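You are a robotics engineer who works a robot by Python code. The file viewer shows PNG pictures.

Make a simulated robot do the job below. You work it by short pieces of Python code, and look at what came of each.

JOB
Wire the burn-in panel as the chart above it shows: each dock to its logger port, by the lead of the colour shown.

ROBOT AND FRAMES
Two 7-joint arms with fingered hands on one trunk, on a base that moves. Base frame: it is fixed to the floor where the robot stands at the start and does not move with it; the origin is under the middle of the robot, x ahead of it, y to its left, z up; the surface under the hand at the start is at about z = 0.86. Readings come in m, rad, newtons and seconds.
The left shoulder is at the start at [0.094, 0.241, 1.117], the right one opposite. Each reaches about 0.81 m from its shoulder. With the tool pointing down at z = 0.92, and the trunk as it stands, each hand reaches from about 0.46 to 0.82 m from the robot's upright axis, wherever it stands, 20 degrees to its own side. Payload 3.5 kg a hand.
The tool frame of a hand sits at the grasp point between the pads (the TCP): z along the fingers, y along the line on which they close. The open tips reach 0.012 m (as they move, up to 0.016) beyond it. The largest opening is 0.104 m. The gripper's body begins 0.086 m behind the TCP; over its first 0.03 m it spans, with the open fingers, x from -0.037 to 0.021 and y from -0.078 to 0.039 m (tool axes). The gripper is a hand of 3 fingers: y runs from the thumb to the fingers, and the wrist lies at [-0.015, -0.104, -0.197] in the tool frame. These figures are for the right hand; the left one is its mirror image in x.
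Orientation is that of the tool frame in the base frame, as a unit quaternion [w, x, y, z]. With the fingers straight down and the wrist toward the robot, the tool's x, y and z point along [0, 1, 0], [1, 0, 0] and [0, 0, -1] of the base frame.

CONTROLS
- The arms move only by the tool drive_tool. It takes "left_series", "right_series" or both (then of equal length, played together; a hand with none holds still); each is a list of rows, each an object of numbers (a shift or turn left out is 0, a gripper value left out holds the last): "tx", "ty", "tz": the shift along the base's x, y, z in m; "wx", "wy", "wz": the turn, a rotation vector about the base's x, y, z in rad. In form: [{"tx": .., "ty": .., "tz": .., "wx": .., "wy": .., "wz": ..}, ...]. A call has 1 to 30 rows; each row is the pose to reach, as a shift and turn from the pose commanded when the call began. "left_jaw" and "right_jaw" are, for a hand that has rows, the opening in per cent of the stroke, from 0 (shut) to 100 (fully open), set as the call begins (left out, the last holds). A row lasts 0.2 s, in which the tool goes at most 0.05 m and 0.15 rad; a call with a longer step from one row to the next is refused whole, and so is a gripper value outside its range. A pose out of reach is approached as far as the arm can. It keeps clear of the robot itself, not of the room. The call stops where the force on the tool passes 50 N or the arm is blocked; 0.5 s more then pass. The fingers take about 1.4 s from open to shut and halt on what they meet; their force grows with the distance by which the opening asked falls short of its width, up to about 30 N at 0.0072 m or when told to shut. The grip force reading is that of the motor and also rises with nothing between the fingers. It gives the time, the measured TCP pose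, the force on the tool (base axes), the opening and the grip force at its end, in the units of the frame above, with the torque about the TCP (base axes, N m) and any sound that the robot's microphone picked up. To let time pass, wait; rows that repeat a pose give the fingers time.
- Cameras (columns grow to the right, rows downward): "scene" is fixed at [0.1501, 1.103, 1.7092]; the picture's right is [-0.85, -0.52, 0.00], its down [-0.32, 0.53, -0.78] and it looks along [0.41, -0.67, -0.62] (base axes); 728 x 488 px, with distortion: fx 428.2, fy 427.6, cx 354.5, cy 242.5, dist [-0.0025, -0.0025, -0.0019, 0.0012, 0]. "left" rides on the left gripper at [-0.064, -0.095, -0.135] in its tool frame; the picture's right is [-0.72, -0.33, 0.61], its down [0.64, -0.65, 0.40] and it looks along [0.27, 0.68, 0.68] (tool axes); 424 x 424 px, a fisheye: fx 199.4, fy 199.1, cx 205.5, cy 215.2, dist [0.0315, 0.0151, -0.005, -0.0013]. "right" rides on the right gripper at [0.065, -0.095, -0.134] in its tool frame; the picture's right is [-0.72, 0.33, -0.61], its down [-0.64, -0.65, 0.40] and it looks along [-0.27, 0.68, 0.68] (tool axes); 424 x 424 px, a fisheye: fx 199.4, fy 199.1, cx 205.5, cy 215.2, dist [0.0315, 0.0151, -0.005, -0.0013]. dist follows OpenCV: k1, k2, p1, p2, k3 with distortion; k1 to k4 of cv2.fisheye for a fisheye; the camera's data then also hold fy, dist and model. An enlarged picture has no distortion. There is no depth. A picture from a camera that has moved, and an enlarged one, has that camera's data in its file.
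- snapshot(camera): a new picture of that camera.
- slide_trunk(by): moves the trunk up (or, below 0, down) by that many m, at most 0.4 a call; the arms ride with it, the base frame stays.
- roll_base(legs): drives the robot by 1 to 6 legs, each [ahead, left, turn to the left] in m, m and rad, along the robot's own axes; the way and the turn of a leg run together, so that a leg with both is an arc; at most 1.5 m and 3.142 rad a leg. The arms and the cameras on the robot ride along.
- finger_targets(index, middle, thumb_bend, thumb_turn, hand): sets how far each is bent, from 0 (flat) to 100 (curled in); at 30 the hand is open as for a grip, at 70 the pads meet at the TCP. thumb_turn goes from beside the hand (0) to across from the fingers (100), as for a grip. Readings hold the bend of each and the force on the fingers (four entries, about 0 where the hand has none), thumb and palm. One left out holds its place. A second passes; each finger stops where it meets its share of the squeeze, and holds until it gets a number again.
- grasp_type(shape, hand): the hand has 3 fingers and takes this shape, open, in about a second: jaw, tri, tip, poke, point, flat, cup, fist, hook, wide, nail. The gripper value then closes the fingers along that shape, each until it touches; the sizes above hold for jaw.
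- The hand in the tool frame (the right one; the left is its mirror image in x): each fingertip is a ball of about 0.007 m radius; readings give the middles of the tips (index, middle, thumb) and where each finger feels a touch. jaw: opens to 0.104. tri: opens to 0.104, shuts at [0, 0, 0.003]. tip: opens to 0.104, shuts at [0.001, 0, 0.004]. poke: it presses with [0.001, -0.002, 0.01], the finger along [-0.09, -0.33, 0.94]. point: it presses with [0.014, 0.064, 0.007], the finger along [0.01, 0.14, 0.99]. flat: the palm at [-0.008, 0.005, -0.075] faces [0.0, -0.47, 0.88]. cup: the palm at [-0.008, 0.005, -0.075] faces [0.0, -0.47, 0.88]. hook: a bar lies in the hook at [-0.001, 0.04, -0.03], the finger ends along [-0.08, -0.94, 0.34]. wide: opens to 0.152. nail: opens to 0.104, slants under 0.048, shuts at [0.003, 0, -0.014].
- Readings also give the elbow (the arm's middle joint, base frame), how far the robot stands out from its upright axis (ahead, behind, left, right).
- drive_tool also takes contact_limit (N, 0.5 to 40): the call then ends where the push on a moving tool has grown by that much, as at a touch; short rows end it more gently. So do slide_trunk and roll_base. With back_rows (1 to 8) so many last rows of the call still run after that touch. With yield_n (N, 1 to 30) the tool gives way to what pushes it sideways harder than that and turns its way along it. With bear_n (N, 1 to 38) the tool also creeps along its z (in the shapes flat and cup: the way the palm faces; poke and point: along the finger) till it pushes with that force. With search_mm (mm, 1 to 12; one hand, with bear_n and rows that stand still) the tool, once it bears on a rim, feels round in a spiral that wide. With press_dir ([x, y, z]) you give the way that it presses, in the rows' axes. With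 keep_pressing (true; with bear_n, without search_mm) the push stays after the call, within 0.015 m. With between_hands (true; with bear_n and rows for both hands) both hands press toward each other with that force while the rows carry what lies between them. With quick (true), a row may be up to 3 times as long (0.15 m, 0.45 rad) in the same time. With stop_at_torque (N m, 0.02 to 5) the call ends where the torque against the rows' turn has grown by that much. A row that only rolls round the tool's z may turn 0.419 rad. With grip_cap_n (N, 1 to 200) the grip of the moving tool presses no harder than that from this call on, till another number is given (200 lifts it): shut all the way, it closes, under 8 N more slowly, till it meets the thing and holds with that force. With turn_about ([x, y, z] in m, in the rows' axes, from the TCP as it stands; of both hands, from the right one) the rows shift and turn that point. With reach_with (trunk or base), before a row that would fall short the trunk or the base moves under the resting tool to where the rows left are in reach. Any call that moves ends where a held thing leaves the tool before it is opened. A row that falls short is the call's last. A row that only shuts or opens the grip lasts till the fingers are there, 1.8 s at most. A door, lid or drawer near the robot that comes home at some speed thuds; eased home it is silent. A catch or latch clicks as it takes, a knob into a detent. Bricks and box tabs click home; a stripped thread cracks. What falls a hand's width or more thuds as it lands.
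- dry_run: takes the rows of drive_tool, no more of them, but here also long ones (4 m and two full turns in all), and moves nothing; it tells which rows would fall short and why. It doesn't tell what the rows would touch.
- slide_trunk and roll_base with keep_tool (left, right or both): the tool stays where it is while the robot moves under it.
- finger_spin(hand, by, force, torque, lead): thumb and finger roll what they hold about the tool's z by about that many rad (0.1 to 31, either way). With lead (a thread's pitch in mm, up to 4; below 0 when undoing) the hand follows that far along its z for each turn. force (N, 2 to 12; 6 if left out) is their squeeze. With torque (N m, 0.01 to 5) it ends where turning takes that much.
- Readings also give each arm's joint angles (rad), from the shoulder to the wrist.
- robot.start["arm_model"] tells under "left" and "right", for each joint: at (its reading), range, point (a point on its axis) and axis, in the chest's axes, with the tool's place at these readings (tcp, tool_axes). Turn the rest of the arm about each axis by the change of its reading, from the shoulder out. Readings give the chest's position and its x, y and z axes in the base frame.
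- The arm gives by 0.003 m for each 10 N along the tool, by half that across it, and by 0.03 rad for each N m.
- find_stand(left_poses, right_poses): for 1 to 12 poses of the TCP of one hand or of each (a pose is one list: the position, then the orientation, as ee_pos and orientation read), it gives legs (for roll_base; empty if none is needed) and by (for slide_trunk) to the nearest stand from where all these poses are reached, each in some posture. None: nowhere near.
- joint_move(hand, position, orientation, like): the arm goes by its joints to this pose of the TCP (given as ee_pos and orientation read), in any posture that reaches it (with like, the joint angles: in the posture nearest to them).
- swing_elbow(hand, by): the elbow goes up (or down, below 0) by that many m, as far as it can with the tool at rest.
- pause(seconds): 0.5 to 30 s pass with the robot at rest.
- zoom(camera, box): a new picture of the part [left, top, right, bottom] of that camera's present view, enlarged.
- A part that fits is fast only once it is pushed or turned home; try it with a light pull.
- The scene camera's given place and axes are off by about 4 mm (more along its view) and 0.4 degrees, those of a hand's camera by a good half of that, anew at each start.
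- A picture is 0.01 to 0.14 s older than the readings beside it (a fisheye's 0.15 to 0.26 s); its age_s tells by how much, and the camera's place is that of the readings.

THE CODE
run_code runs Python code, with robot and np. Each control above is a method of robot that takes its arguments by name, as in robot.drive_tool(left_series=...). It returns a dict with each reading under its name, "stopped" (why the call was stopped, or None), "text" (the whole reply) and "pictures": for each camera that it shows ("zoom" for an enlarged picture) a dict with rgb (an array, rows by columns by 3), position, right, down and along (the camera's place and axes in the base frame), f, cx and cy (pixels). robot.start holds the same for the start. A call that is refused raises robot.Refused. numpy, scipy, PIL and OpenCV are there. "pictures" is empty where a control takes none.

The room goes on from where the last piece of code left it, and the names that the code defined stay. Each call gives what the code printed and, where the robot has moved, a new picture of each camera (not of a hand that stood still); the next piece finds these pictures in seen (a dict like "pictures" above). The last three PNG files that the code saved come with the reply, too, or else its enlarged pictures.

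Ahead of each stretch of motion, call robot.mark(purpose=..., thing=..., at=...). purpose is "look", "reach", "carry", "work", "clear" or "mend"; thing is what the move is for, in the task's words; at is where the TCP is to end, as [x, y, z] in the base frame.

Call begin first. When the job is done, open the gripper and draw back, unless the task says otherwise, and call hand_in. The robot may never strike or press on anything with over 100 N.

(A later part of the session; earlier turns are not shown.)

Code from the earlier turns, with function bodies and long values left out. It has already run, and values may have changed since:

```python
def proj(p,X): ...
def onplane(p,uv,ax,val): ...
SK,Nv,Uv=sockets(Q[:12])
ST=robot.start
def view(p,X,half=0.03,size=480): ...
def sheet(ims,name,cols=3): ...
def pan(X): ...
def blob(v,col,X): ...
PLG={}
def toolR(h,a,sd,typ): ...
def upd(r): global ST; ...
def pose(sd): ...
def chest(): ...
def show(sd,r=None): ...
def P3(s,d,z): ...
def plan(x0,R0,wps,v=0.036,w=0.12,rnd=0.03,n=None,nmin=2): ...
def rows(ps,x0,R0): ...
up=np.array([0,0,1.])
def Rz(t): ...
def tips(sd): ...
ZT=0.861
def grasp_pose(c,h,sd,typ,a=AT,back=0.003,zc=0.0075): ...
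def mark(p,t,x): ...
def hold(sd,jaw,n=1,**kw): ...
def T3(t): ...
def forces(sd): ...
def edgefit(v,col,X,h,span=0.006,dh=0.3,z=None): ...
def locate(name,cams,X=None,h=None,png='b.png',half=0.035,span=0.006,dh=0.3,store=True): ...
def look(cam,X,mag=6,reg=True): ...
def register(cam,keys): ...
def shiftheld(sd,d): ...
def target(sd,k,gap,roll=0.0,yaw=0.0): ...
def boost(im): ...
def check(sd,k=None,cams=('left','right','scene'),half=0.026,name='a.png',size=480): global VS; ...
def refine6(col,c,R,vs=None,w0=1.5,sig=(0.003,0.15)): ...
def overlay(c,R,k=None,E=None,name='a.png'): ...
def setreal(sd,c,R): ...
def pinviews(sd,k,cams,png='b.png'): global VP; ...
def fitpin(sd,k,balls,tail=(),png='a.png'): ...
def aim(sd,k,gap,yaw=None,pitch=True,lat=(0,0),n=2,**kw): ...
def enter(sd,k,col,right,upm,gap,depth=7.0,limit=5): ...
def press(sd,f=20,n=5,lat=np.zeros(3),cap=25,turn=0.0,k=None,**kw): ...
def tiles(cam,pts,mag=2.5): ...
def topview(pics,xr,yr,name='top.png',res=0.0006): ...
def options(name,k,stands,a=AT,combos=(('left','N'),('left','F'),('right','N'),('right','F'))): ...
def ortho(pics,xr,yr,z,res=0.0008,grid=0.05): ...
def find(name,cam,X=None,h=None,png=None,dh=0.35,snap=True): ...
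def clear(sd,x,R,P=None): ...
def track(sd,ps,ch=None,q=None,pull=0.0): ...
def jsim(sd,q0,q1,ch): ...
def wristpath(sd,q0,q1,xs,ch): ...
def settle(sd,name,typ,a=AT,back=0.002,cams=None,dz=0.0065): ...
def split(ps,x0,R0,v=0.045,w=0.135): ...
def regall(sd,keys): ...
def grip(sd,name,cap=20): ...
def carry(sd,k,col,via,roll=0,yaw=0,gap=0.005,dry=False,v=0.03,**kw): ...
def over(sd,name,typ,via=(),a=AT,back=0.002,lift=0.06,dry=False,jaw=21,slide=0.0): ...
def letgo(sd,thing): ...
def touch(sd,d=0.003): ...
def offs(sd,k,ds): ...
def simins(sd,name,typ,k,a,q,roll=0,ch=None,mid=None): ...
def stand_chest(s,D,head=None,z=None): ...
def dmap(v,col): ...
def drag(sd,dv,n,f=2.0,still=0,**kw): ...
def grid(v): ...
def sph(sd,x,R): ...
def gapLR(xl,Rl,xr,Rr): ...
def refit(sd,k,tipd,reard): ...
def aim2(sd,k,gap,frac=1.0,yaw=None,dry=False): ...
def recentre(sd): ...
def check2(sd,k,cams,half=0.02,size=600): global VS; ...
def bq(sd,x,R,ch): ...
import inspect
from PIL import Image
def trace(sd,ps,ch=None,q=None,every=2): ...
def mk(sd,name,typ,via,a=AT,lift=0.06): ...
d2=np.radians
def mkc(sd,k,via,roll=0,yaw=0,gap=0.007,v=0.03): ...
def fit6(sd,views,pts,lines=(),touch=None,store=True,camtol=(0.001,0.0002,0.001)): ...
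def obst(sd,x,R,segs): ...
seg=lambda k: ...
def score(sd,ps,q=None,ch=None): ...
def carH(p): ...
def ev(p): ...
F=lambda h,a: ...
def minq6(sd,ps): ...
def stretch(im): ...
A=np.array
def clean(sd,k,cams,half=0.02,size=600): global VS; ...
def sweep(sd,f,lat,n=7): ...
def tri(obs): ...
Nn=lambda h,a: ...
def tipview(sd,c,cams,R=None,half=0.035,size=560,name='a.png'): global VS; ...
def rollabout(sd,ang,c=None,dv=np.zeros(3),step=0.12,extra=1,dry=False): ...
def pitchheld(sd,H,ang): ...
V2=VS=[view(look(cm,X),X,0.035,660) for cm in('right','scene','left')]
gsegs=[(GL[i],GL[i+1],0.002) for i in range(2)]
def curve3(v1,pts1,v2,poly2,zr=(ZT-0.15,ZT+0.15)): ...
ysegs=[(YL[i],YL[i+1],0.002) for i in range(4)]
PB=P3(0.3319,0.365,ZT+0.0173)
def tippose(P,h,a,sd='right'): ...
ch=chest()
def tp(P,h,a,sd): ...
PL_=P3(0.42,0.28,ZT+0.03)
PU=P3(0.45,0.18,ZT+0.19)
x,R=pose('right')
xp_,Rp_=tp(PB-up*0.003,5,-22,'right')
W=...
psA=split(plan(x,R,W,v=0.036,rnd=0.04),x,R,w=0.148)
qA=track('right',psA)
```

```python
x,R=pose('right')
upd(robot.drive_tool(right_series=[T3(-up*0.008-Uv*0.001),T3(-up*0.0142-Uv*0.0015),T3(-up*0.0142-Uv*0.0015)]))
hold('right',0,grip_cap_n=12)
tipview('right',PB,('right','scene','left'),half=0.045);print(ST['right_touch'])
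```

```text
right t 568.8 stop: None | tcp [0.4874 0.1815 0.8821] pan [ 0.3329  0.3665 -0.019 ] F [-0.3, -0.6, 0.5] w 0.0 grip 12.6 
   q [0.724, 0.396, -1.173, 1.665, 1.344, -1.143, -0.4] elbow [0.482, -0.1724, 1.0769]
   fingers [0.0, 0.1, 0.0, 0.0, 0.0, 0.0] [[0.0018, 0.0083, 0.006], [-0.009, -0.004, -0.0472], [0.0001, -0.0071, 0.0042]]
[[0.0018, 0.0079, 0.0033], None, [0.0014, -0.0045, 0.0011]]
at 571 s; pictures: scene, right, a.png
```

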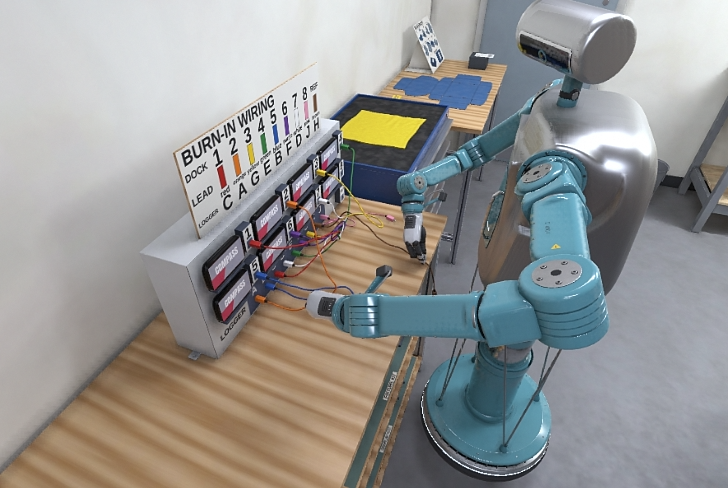

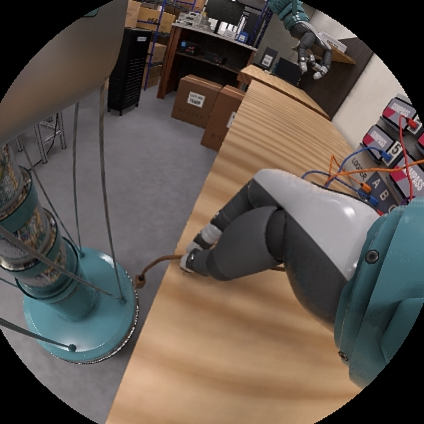

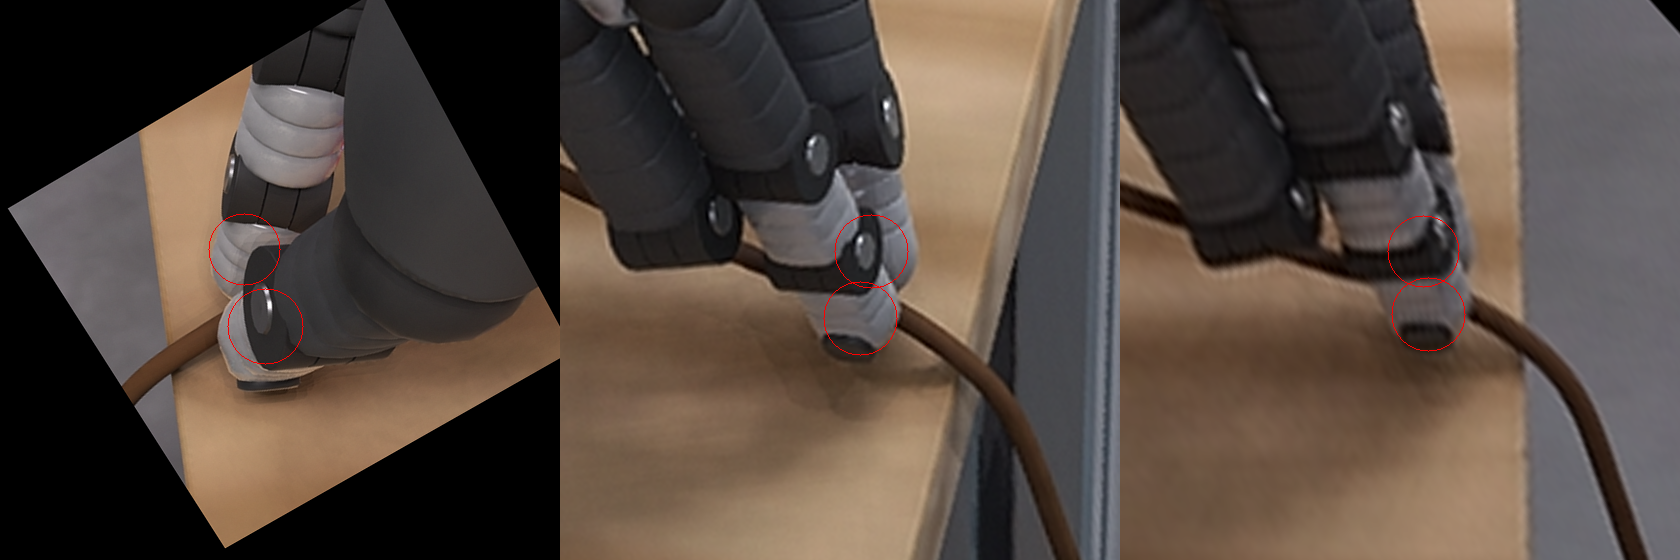

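```python
x,R=pose('right');mark('mend','brown lead: lift its hanging plug back over the bench',tp(P3(0.375,0.31,ZT+0.025),85,5,'right')[0])
upd(robot.drive_tool(right_series=[T3(up*0.012),T3(up*0.03),T3(up*0.055),T3(up*0.08-Nv*0.003)]));show('right');forces('right');print(ST['right_touch'])
x,R=pose('right');tipview('right',x-up*0.04,('right','scene','left'),half=0.11)
```

```text
right t 572.7 stop: None | tcp [0.4841 0.1803 0.9613] pan [0.3335 0.3699 0.0602] F [0.2, -0.1, -0.4] w 0.0 grip 12.0 
   q [0.833, 0.436, -1.129, 1.861, 1.401, -1.246, -0.202] elbow [0.5049, -0.1798, 1.0978]
   force right 0.1 out -0.2 up -0.4 [0.0, 0.0, 0.0, 0.1, 0.1, 0.0] [0.0013, 0.0061, 0.0053] [0.0001, -0.0071, 0.0042]
[[0.0018, 0.0079, 0.0033], None, [0.0014, -0.0045, 0.0011]]
at 575 s; pictures: scene, right, a.png
```

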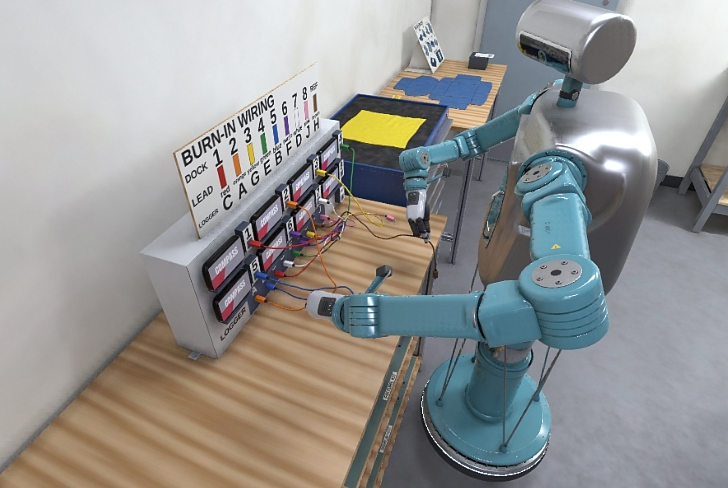

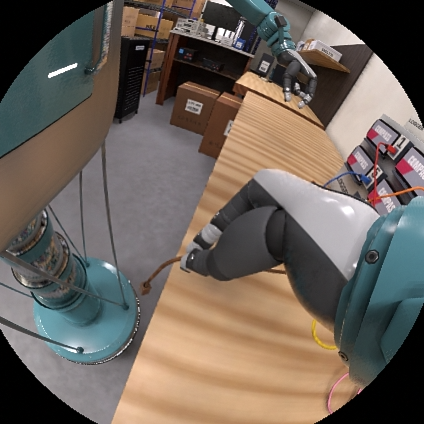

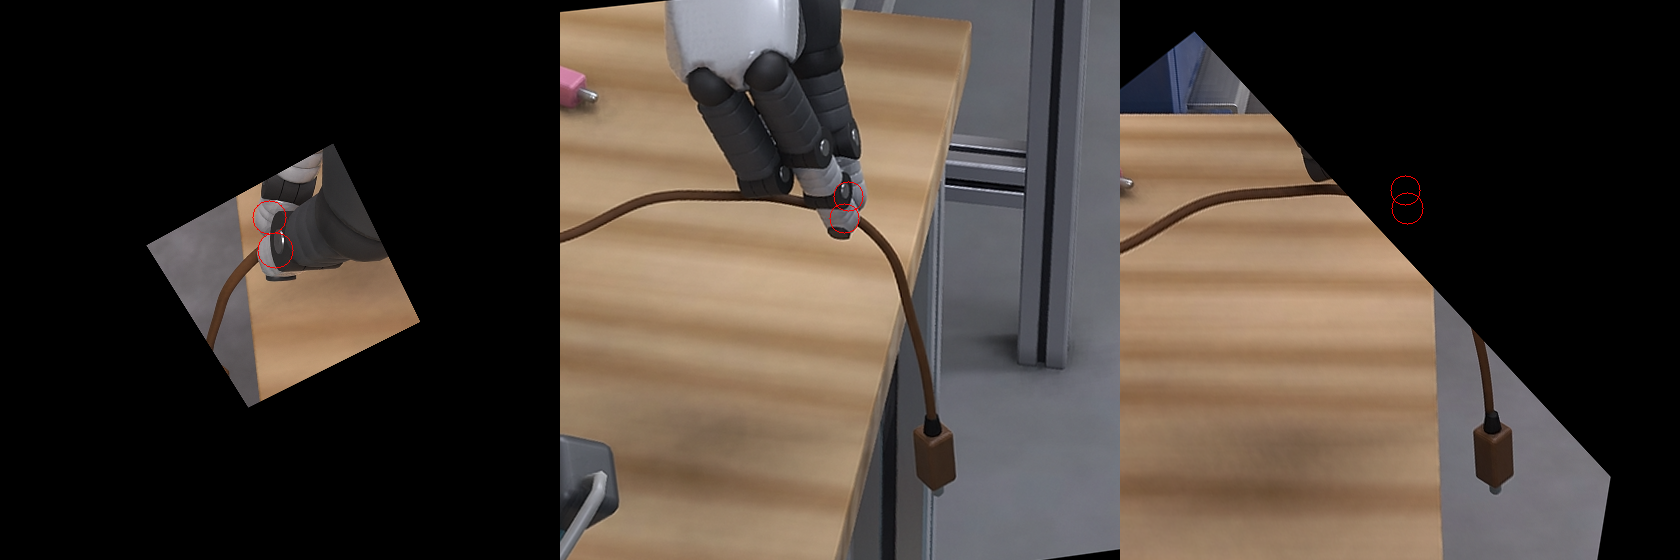

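```python
x,R=pose('right')
W2=[tp(P3(0.338,0.362,ZT+0.205),15,-22,'right'),tp(P3(0.465,0.275,ZT+0.195),62,-10,'right')]
ps=split(plan(x,R,W2,v=0.024,rnd=0.025),x,R,w=0.1);ps+=[ps[-1]];print(len(ps),minq6('right',ps),min(min(o[0] for o in obst('right',a,b_,ysegs+gsegs)) for a,b_ in ps))
upd(robot.drive_tool(right_series=rows(ps,x,R)));show('right')
x,R=pose('right');Xb=x-up*0.1
VB=[view(look(cm,Xb,3),Xb,0.15,660) for cm in('scene','left','right')];sheet([v['rgb'] for v in VB],'a.png',3)
```

```text
21 (np.float64(1.27), np.float64(0.09), np.float64(0.06), array([ 1.2 ,  0.4 , -1.03,  1.46,  1.81, -1.95, -1.3 ])) 0.116
right t 579.8 stop: None | tcp [0.601  0.069  1.0595] pan [0.4636 0.2743 0.1584] F [-0.8, -0.1, -0.4] w 0.0 grip 11.6 
   q [1.307, 0.449, -1.211, 1.459, 1.922, -1.824, -1.339] elbow [0.5653, -0.1751, 1.2146]
at 582 s; pictures: scene, right, a.png
```

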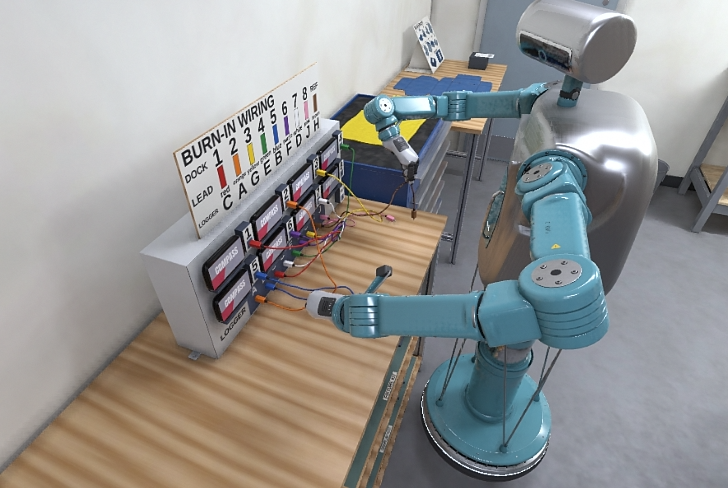

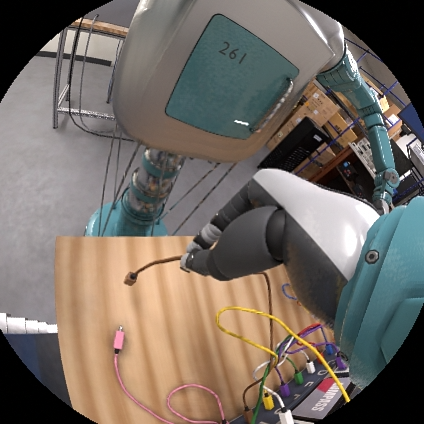

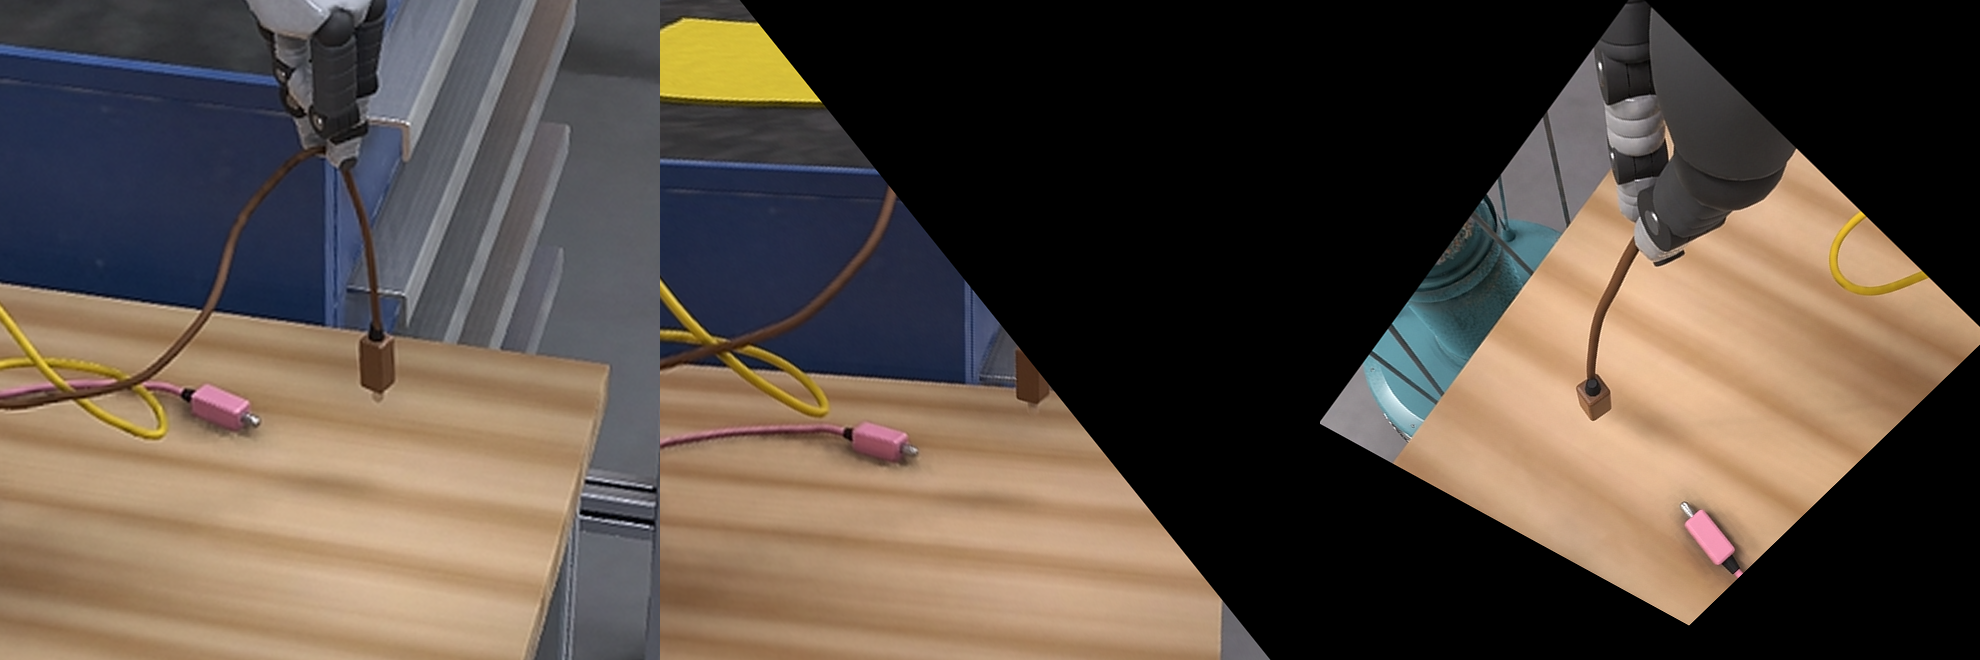

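```python
Pp=tri([(VB[0],(377,363)),(VB[2],(274,400))]);pp=pan(Pp)+[0,0,0.04];print(pp.round(3))
x,R=pose('right');ring=x+R@np.array([0,0,0.004]);drop=pp[2]-0.0235;L=ring[2]-Pp[2]+0.0235;print('drop',drop,'length',L)
tgt=np.array([0.525,0.275]);sh=Uv*(tgt[0]-pp[0])-Nv*(tgt[1]-pp[1])
r1=ring+sh-up*drop;print((pan(r1)+[0,0,0.04]).round(3))
W2=[tp(r1,70,-5,'right'),tp(P3(0.45,0.29,ZT+0.095),85,3,'right'),tp(P3(0.40,0.305,ZT+0.045),95,8,'right'),tp(P3(0.375,0.312,ZT+0.022),98,10,'right')]
ps=split(plan(x,R,W2,v=0.02,rnd=0.02),x,R,w=0.1);ps+=[ps[-1]];print(len(ps),minq6('right',ps),min(min(o[0] for o in obst('right',a,b_,ysegs+gsegs)) for a,b_ in ps));track('right',ps)
if 0.02<drop<0.09 and np.linalg.norm(sh)<0.06:
    upd(robot.drive_tool(right_series=rows(ps,x,R)));show('right')
    Xb=P3(0.45,0.28,ZT+0.01)
    VB=[view(look(cm,Xb,3),Xb,0.15,660) for cm in('scene','left','right')];sheet([v['rgb'] for v in VB],'a.png',3)
```

```text
[0.497 0.288 0.06 ]
drop 0.03653898994125597 length 0.15791009075809673
[0.492 0.262 0.158]
15 (np.float64(1.64), np.float64(0.11), np.float64(0.18), array([ 1.04,  0.2 , -1.37,  1.26,  1.63, -1.64, -2.14])) 0.02
  track: err 0.0000 margin 0.18 (end 0.36) elbow z 1.132 panel 0.087 bench 0.035 [ 1.04  0.2  -1.37  1.26  1.63 -1.64 -2.14]
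right t 584.8 stop: None | tcp [0.5492 0.1499 0.8862] pan [ 0.3748  0.3112 -0.0149] F [0.3, 0.4, 0.1] w 0.0 grip 11.4 
   q [1.07, 0.209, -1.417, 1.264, 1.677, -1.618, -2.145] elbow [0.5417, -0.1059, 1.1369]
at 585 s; pictures: scene, right, a.png
```

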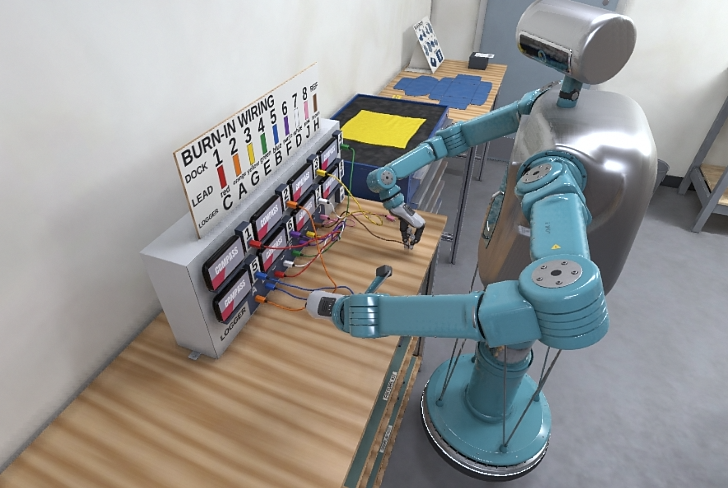

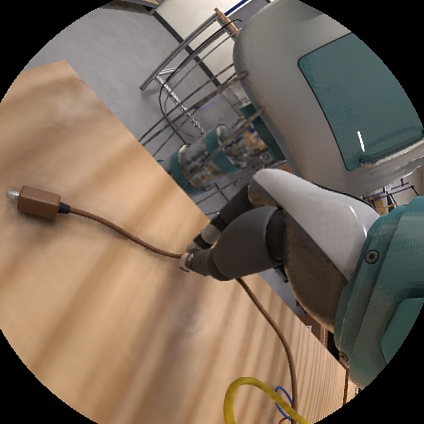

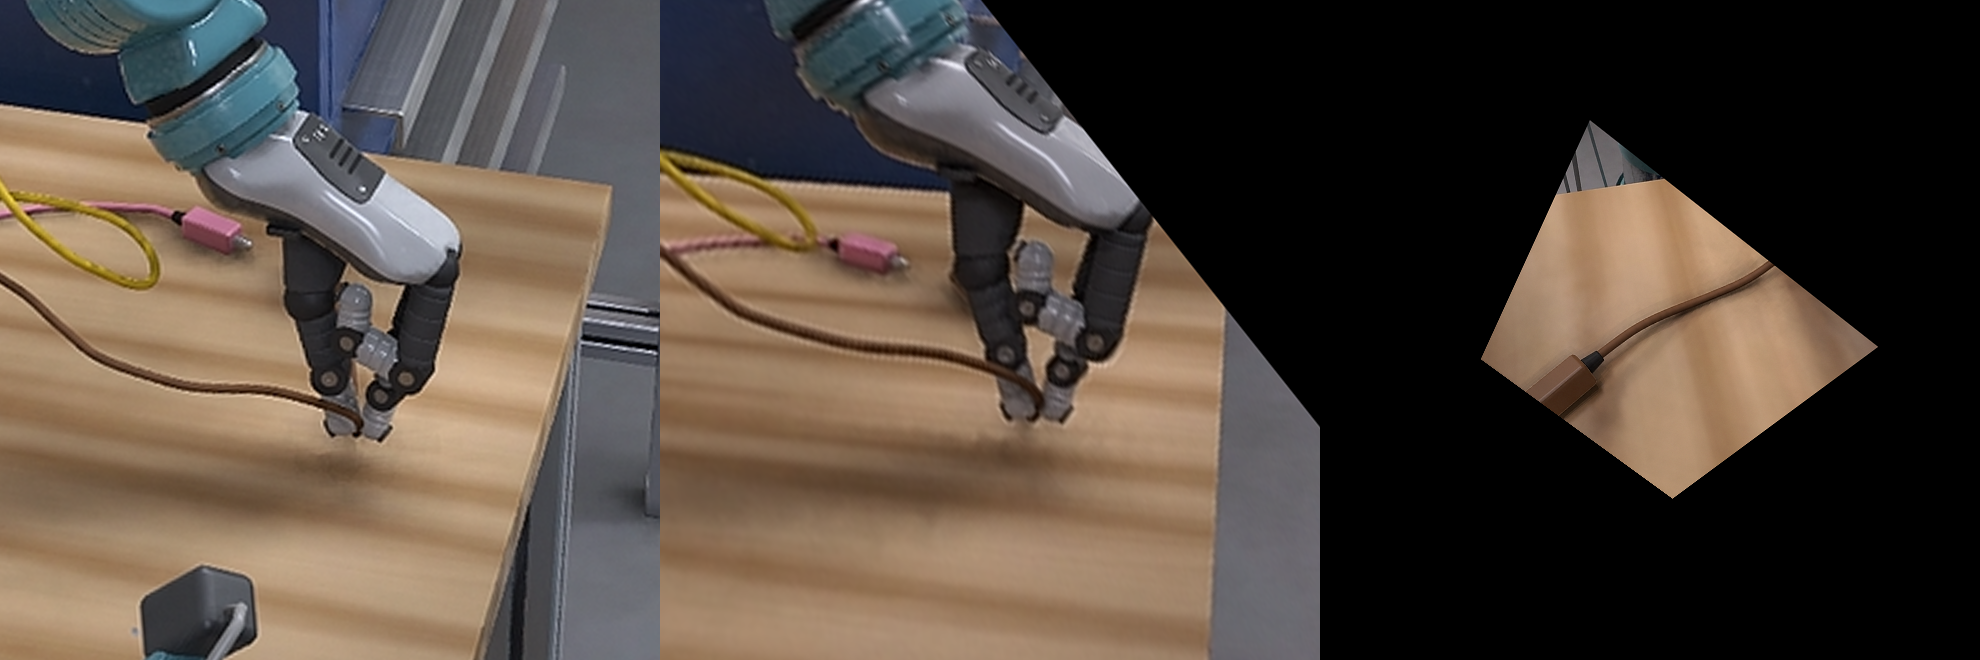

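```python
x,R=pose('right');mark('clear','brown cable',x+up*0.06)
upd(robot.drive_tool(right_series=[T3(np.zeros(3))]*3+[T3(up*0.012),T3(up*0.035),T3(up*0.06)],right_jaw=40));show('right')
pr=robot.snapshot(camera='right')['pictures']['right']
v=view(look('right',P3(0.5,0.28,ZT),2),P3(0.5,0.28,ZT),0.1,500);b=blob(v,'brown',P3(0.5,0.28,ZT+0.006));print(b if b is None else b[1])
Image.fromarray(v['rgb']).save('a.png');VV=v
```

```text
right t 587.7 stop: None | tcp [0.5495 0.1488 0.9474] pan [0.376  0.3111 0.0463] F [0.1, -0.2, 1.1] w 0.0416 grip 0.2 
   q [1.152, 0.258, -1.375, 1.412, 1.756, -1.679, -2.019] elbow [0.5511, -0.117, 1.161]
[233.8902 244.3597]
at 588 s; pictures: scene, right, a.png
```

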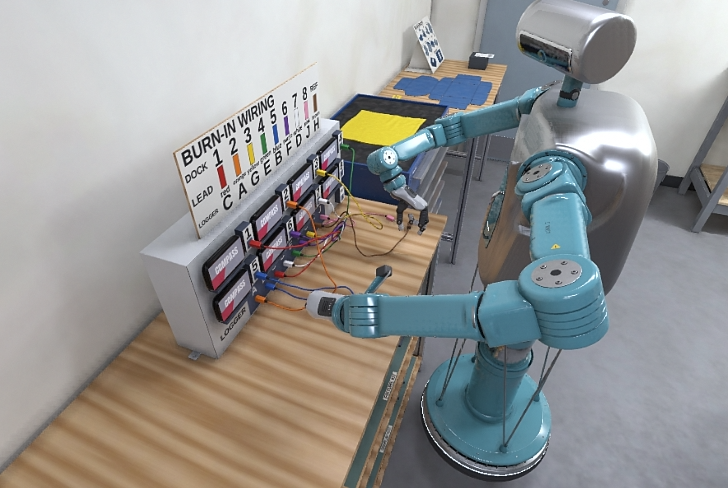

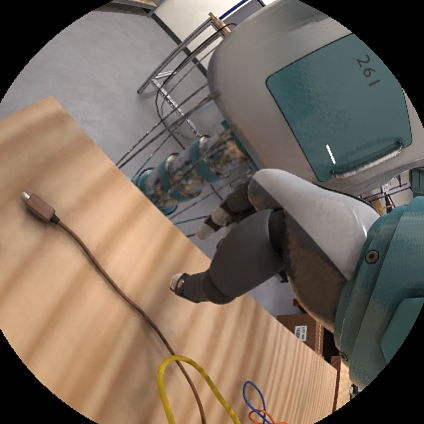

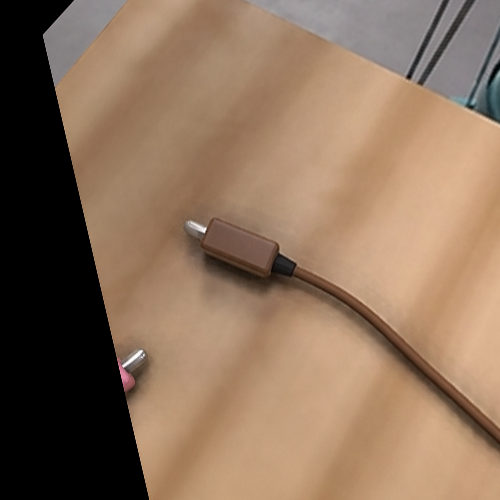

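```python
a_,b_=onplane(VV,A([188.,227.]),2,ZT+0.0065),onplane(VV,A([295.,270.]),2,ZT+0.0065);h=np.degrees(np.arctan2(*(a_-b_)[[1,0]]));cc=a_+(b_-a_)*23.5/45;print(pan(cc),h)
ims=locate('brown2',('right','scene','left'),cc,d2(h),png='a.png',span=0.006,dh=0.25)
print(PLG['brown2'],pan(PLG['brown2'][0]))
for a in(25,32,38,44): 
    xg,Rg=grasp_pose(*PLG['brown2'],'right','N',d2(a));print(a,bq('right',xg,Rg,chest()),obst('right',xg,Rg,ysegs))
```

```text
[ 0.5013  0.2771 -0.0336] -71.67148763492835
   brown2 right no fit 'numpy.ndarray' object is not callable
   brown2 scene no fit 'numpy.ndarray' object is not callable
   brown2 left no fit 'numpy.ndarray' object is not callable
(array([0.4778, 0.4436, 0.867 ]), np.float64(-1.4416654506810123)) [ 0.0732  0.33   -0.0341]
25 -- [(0.355, 4), (0.301, 3), (0.297, 3), (0.299, 3)]
32 -- [(0.36, 3), (0.304, 3), (0.3, 3), (0.302, 3)]
38 -- [(0.362, 3), (0.306, 3), (0.303, 3), (0.305, 3)]
44 -- [(0.365, 3), (0.309, 3), (0.305, 3), (0.307, 3)]
at 588 s; pictures: a.png
```

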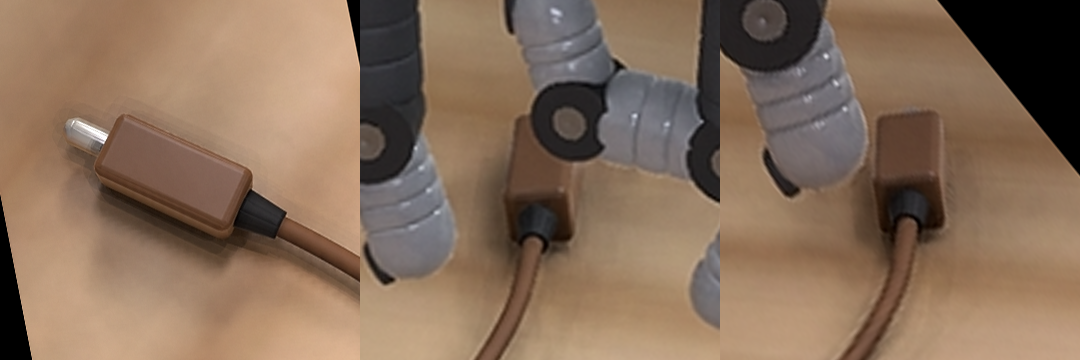

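```python
import traceback
try: edgefit(view(look('right',cc),cc,0.035,360),'brown',cc,d2(h),0.006,0.25)
except Exception: print(traceback.format_exc()[-900:])
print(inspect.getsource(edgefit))
```

```text
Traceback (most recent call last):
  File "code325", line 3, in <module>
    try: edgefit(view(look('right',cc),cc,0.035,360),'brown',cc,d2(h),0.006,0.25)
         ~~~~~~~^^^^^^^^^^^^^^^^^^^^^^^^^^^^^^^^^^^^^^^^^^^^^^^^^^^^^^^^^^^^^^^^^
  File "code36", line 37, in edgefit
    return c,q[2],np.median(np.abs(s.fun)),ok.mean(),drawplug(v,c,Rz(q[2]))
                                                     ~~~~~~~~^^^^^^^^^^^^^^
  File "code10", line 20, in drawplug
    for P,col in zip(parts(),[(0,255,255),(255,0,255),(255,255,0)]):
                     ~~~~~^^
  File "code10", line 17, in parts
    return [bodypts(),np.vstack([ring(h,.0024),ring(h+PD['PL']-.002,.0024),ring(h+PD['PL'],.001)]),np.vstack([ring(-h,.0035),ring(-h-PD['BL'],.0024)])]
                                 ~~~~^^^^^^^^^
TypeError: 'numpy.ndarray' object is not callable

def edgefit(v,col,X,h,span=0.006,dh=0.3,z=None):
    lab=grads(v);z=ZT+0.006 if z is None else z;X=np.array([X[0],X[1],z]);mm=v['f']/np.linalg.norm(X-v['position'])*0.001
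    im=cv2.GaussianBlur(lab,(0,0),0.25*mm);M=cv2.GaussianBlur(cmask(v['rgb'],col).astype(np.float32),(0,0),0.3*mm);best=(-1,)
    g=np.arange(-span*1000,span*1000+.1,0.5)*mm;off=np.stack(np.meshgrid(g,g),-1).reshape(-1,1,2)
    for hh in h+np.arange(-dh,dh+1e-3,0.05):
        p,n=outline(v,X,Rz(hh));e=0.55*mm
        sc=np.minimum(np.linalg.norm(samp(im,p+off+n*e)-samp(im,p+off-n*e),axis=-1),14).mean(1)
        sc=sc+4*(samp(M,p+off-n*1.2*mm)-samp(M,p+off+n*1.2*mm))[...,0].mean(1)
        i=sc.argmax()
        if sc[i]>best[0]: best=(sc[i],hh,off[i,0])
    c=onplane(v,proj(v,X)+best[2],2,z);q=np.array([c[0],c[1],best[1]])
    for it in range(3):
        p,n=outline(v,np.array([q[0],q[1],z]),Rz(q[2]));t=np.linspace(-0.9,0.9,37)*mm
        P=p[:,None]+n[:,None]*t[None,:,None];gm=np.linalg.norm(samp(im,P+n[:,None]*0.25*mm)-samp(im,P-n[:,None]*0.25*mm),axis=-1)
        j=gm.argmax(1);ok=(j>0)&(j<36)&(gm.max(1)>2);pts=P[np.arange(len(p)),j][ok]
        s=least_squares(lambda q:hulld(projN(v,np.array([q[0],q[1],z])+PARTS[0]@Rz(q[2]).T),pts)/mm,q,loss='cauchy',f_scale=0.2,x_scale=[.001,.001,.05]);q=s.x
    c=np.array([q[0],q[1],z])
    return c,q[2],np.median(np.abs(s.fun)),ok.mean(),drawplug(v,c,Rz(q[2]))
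at 588 s; pictures: 3111_zoom.png
```

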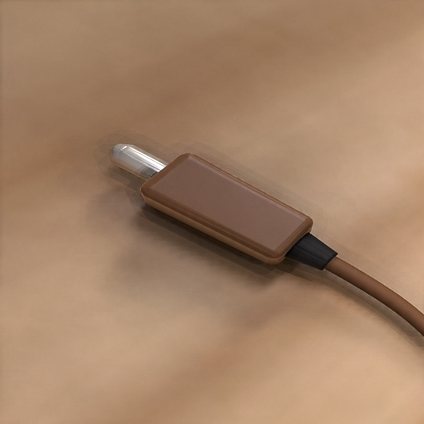

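```python
def ring(x,r,n=16):
    t=np.arange(n)*2*np.pi/n;return np.stack([np.full(n,x),r*np.cos(t),r*np.sin(t)],1)
ims=locate('brown2',('right','scene','left'),cc,d2(h),png='a.png',span=0.005,dh=0.2)
print(PLG['brown2'],pan(PLG['brown2'][0]))
for a in(25,32,38,44): 
    xg,Rg=grasp_pose(*PLG['brown2'],'right','N',d2(a));print(a,bq('right',xg,Rg,chest()),obst('right',xg,Rg,ysegs))
```

```text
brown2 right [0.6053 0.0297 0.867 ] -71.9 deg, err 0.17, edges 0.98
   brown2 scene [0.6049 0.0295 0.867 ] -71.4 deg, err 0.18, edges 0.68
   brown2 left [0.6052 0.027  0.867 ] -65.9 deg, err 0.31, edges 0.77
(array([0.6053, 0.0297, 0.867 ]), np.float64(-1.25561863013945)) [ 0.503   0.277  -0.0341]
25 0.16 [ 0.16  0.27 -0.79  2.   -0.44 -1.57  0.47] [(0.201, 7), (0.144, 7), (0.082, 4), (0.082, 4)]
32 0.22 [ 0.13  0.19 -0.79  1.94 -0.61 -1.58  0.39] [(0.199, 7), (0.139, 7), (0.077, 4), (0.077, 4)]
38 0.29 [ 0.11  0.13 -0.79  1.88 -0.74 -1.58  0.34] [(0.199, 7), (0.136, 7), (0.072, 7), (0.072, 7)]
44 0.36 [ 0.1   0.08 -0.8   1.81 -0.86 -1.57  0.31] [(0.2, 7), (0.134, 7), (0.067, 7), (0.067, 7)]
at 588 s; pictures: a.png
```

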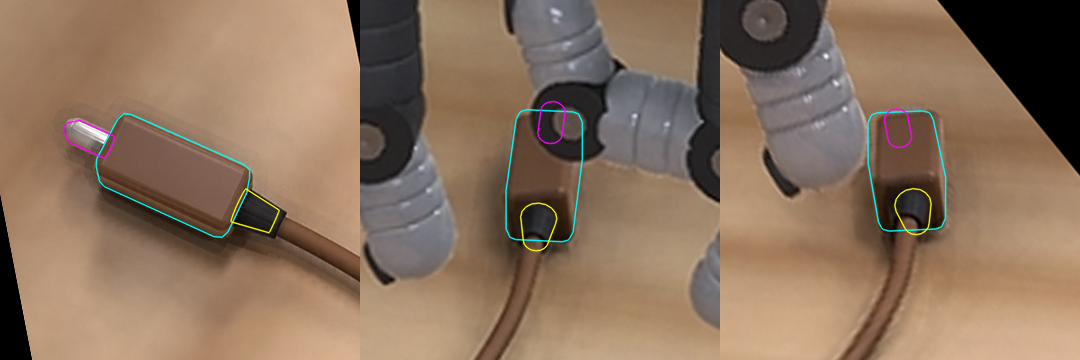

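```python
aB=d2(41);res=[]
for d1,a1,d2_,a2 in((0.26,0,0.23,20),(0.24,-10,0.22,15),(0.27,-15,0.24,10),(0.22,10,0.21,30),(0.25,-20,0.23,0)):
    via=[(P3(0.45,d1,ZT+0.12),Nn(35,a1)),(P3(0.5,d2_,ZT+0.11),Nn(-35,a2))]
    ps=mk('right','brown2','N',via,a=aB,lift=0.05);s=score('right',ps);print(d1,a1,d2_,a2,len(ps),np.round(s[:3],2),s[3].round(2),min(min(o[0] for o in obst('right',a,b_,ysegs+gsegs)) for a,b_ in ps))
```

```text
0.26 0 0.23 20 30 [0.   0.   0.17] [ 0.68  0.37 -1.46  1.87 -0.22 -1.93  0.88] 0.048
0.24 -10 0.22 15 30 [0.   0.   0.18] [ 0.76  0.38 -1.54  1.87 -0.14 -1.94  0.96] 0.047
0.27 -15 0.24 10 31 [0.   0.   0.18] [ 0.78  0.38 -1.57  1.87 -0.12 -1.95  0.98] 0.048
0.22 10 0.21 30 29 [0.02 0.   0.19] [ 0.59  0.36 -1.35  1.87 -0.32 -1.91  0.79] 0.043
0.25 -20 0.23 0 32 [0.   0.01 0.2 ] [ 0.85  0.38 -1.64  1.87 -0.05 -1.95  1.06] 0.047
at 588 s; pictures: none, as the robot has not moved
```

```python
for h1,d1,a1,h2,d2_,a2,z in((40,0.24,30,-30,0.21,42,0.10),(45,0.25,38,-25,0.22,48,0.09),(45,0.22,35,-25,0.20,45,0.08),(50,0.26,30,-20,0.23,45,0.07)):
    via=[(P3(0.46,d1,ZT+z+0.01),Nn(h1,a1)),(P3(0.5,d2_,ZT+z),Nn(h2,a2))]
    ps=mk('right','brown2','N',via,a=d2(43),lift=0.04);s=score('right',ps);print(h1,d1,a1,h2,d2_,a2,len(ps),np.round(s[:3],2),s[3].round(2),min(min(o[0] for o in obst('right',a,b_,ysegs+gsegs)) for a,b_ in ps))
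    if len(ps)<=30: print('   ',robot.dry_run(right_series=rows(ps,*pose('right')))['text'][:150].split('\n')[0])
trace('right',ps,every=3)
```

```text
40 0.24 30 -30 0.21 42 29 [0.18 0.   0.21] [ 0.29  0.22 -1.02  1.85 -0.65 -1.76  0.46] 0.047
    every row is in reach
45 0.25 38 -25 0.22 48 29 [0.28 0.   0.25] [ 0.09  0.07 -0.78  1.85 -0.86 -1.58  0.27] 0.048
    every row is in reach
45 0.22 35 -25 0.2 45 29 [0.31 0.   0.24] [ 0.15  0.12 -0.85  1.85 -0.8  -1.63  0.32] 0.043
    every row is in reach
50 0.26 30 -20 0.23 45 29 [0.32 0.   0.23] [ 0.12  0.09 -0.81  1.85 -0.83 -1.6   0.29] 0.047
    every row is in reach
0 [0.38 0.31 0.05] e0.000 m0.36 [ 1.14  0.3  -1.36  1.44  1.75 -1.65 -2.  ] el [ 0.55 -0.13  1.16]
3 [0.41 0.29 0.04] e0.000 m0.58 [ 1.05  0.52 -1.26  1.62  1.73 -1.43 -1.9 ] el [ 0.53 -0.2   1.15]
6 [0.44 0.27 0.04] e0.000 m0.75 [ 0.92  0.74 -1.16  1.76  1.71 -1.16 -1.82] el [ 0.5  -0.26  1.15]
9 [0.47 0.26 0.04] e0.000 m0.60 [ 0.8   0.89 -1.12  1.92  1.55 -0.86 -1.58] el [ 0.47 -0.3   1.15]
12 [0.48 0.25 0.04] e0.000 m0.43 [ 0.67  0.94 -1.1   2.08  1.   -0.68 -0.99] el [ 0.44 -0.32  1.14]
15 [0.49 0.24 0.03] e0.000 m0.33 [ 0.43  0.85 -0.93  2.18  0.39 -0.81 -0.47] el [ 0.41 -0.31  1.1 ]
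18 [0.5  0.23 0.03] e0.000 m0.32 [ 0.25  0.66 -0.83  2.19 -0.07 -1.03 -0.21] el [ 0.38 -0.27  1.05]
21 [0.5  0.25 0.02] e0.000 m0.36 [ 0.16  0.42 -0.82  2.16 -0.41 -1.31 -0.05] el [ 0.35 -0.21  1.02]
24 [0.5  0.26 0.02] e0.000 m0.46 [ 0.13  0.21 -0.82  2.05 -0.69 -1.54  0.1 ] el [ 0.33 -0.15  1.  ]
27 [ 0.5   0.28 -0.01] e0.000 m0.38 [ 0.12  0.09 -0.81  1.88 -0.83 -1.62  0.27] el [ 0.32 -0.11  0.99]
at 588 s; pictures: scene
```

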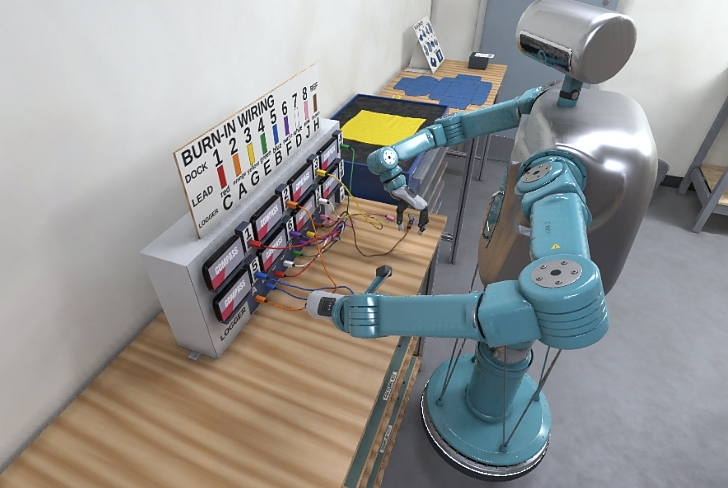

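```python
aB=d2(42)
over('right','brown2','N',via=via,a=aB,lift=0.04,jaw=21)
c,h=PLG['brown2'];tipview('right',c,('right','scene','left'),Rz(h))
```

```text
right t 593.9 stop: None | tcp [0.6031 0.034  0.8799] pan [ 0.4984  0.2784 -0.0212] F [0.0, -0.4, -0.6] w 0.0222 grip 0.1 
   q [0.134, 0.113, -0.833, 1.862, -0.798, -1.623, 0.309] elbow [0.3248, -0.1217, 0.9966]
at 594 s; pictures: scene, right, a.png
```

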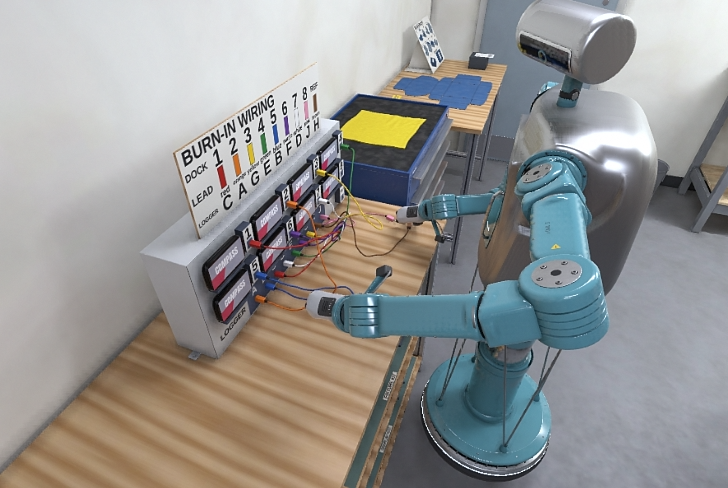

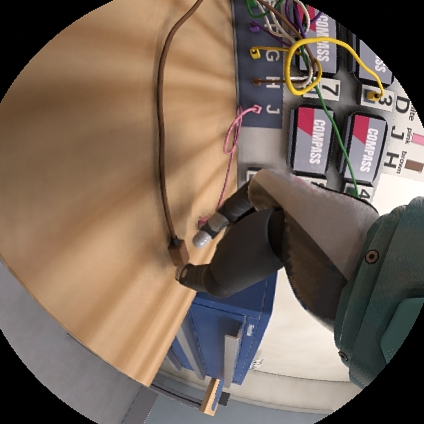

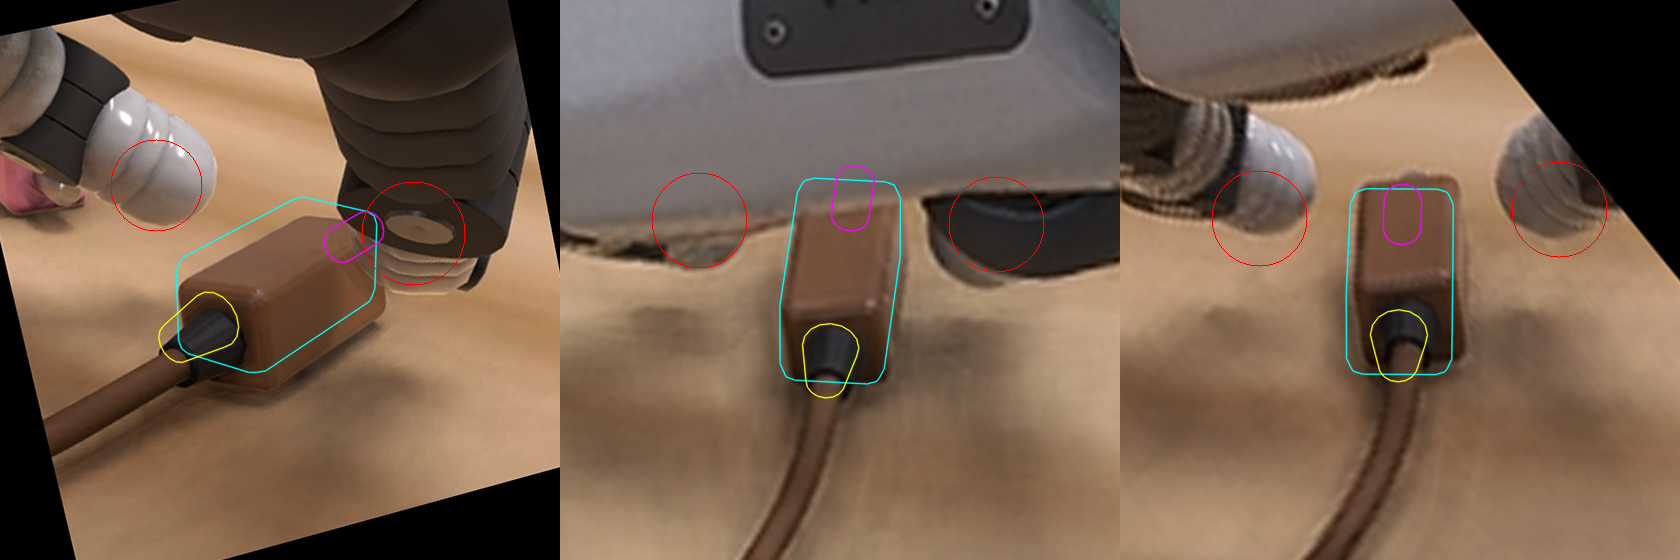

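```python
settle('right','brown2','N',a=aB,dz=0.0045,cams=('right','left'))
T=tips('right')
if T[[0,2],2].max()<0.8715:
    ok=grip('right','brown2')
    x,R=pose('right')
    viaR=[(x+up*0.035,0),(P3(0.49,0.19,ZT+0.06),0.5),(P3(0.515,0.11,ZT+0.052),0.95)]
    ps=mkc('right','R',viaR,yaw=0.0,gap=0.006,v=0.028);print(len(ps),minq6('right',ps),min(min(o[0] for o in obst('right',a,b_,ysegs+gsegs)) for a,b_ in ps));track('right',ps)
```

```text
right t 595.2 stop: stopped in row 3 (right hand): the force on the tool changed by as much as was asked; the commanded pose now lies on the row's line, as far along as the tool got | tcp [0.607  0.0347 0.8719] pan [ 0.4984  0.2744 -0.0292] F [1.0, -1.7, 1.1] w 0.0224 grip 0.0 
   q [0.133, 0.112, -0.826, 1.831, -0.796, -1.595, 0.34] elbow [0.32, -0.1233, 0.9961]
   tips z [0.8689 0.8703]
right t 595.9 stop: None | tcp [0.6064 0.0347 0.8719] pan [ 0.4983  0.275  -0.0292] F [-0.3, 1.4, 2.1] w 0.0083 grip 3.6 
   q [0.131, 0.113, -0.826, 1.834, -0.798, -1.595, 0.34] elbow [0.322, -0.1201, 0.9932]
   fingers [2.7, 0.0, 0.1, 0.0, 1.4, 0.1] [[0.0001, 0.0119, 0.0047], [-0.0089, -0.0032, -0.0467], [0.0004, -0.0132, 0.003]]
held at [-0.     -0.0006  0.0066]
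   square grip
19 (np.float64(0.4), np.float64(0.39), np.float64(0.34), array([ 0.96,  0.68, -1.23,  1.25,  1.69, -0.47, -1.68])) 0.051
  track: err 0.0000 margin 0.34 (end 1.08) elbow z 0.995 panel 0.045 bench 0.027 [ 0.96  0.68 -1.23  1.25  1.69 -0.47 -1.68]
at 596 s; pictures: scene, right, a.png
```

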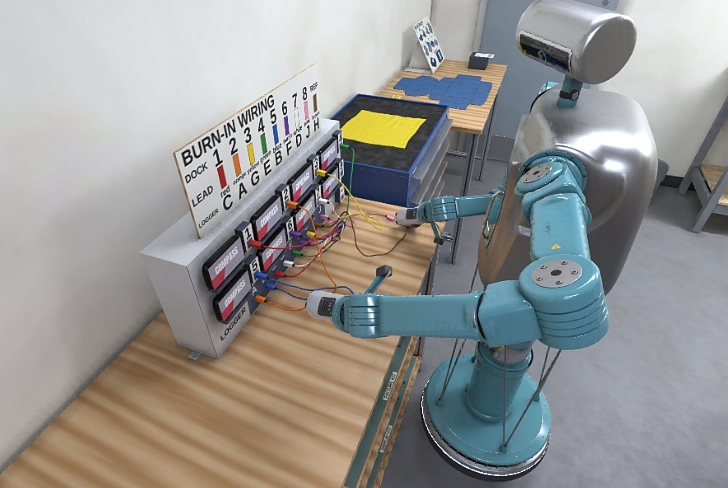

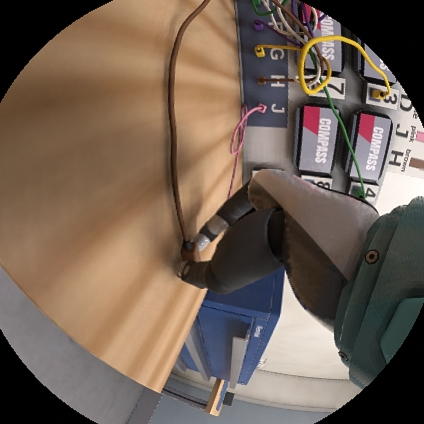

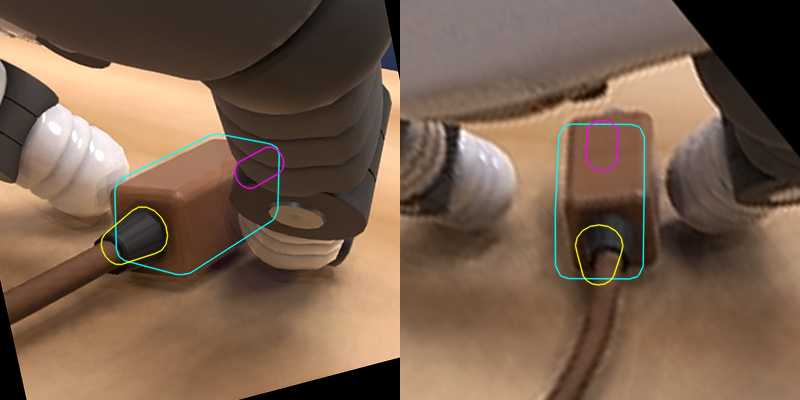

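```python
carry('right','R','brown',viaR,yaw=0.0,gap=0.006,v=0.028,right_jaw=0,grip_cap_n=24);recentre('right')
register('right','8');clean('right','R',('right','scene','left'),half=0.03,size=660)
```

```text
right t 600.1 stop: None | tcp [0.8278 0.0373 0.9056] pan [0.5345 0.0566 0.0045] F [-0.4, -0.5, 0.3] w 0.0097 grip 10.9 
   q [0.932, 0.667, -1.169, 1.257, 1.616, -0.49, -1.651] elbow [0.5071, -0.2394, 1.1424]
   force right 0.4 out 0.5 up 0.3 [10.0, 0.0, 0.0, 0.0, 10.0, 0.1] [0.0011, 0.0098, 0.0041] [0.001, -0.0127, 0.0025]
  register right none
   pin tip: right 1.0, gap 6.6, up -0.4 mm; axis right 0.1 up 0.1 deg
   model tip [array([371., 307.]), array([254., 312.]), array([257., 315.])] socket [array([395., 282.]), array([183., 299.]), array([188., 302.])]
at 600 s; pictures: scene, right, a.png
```

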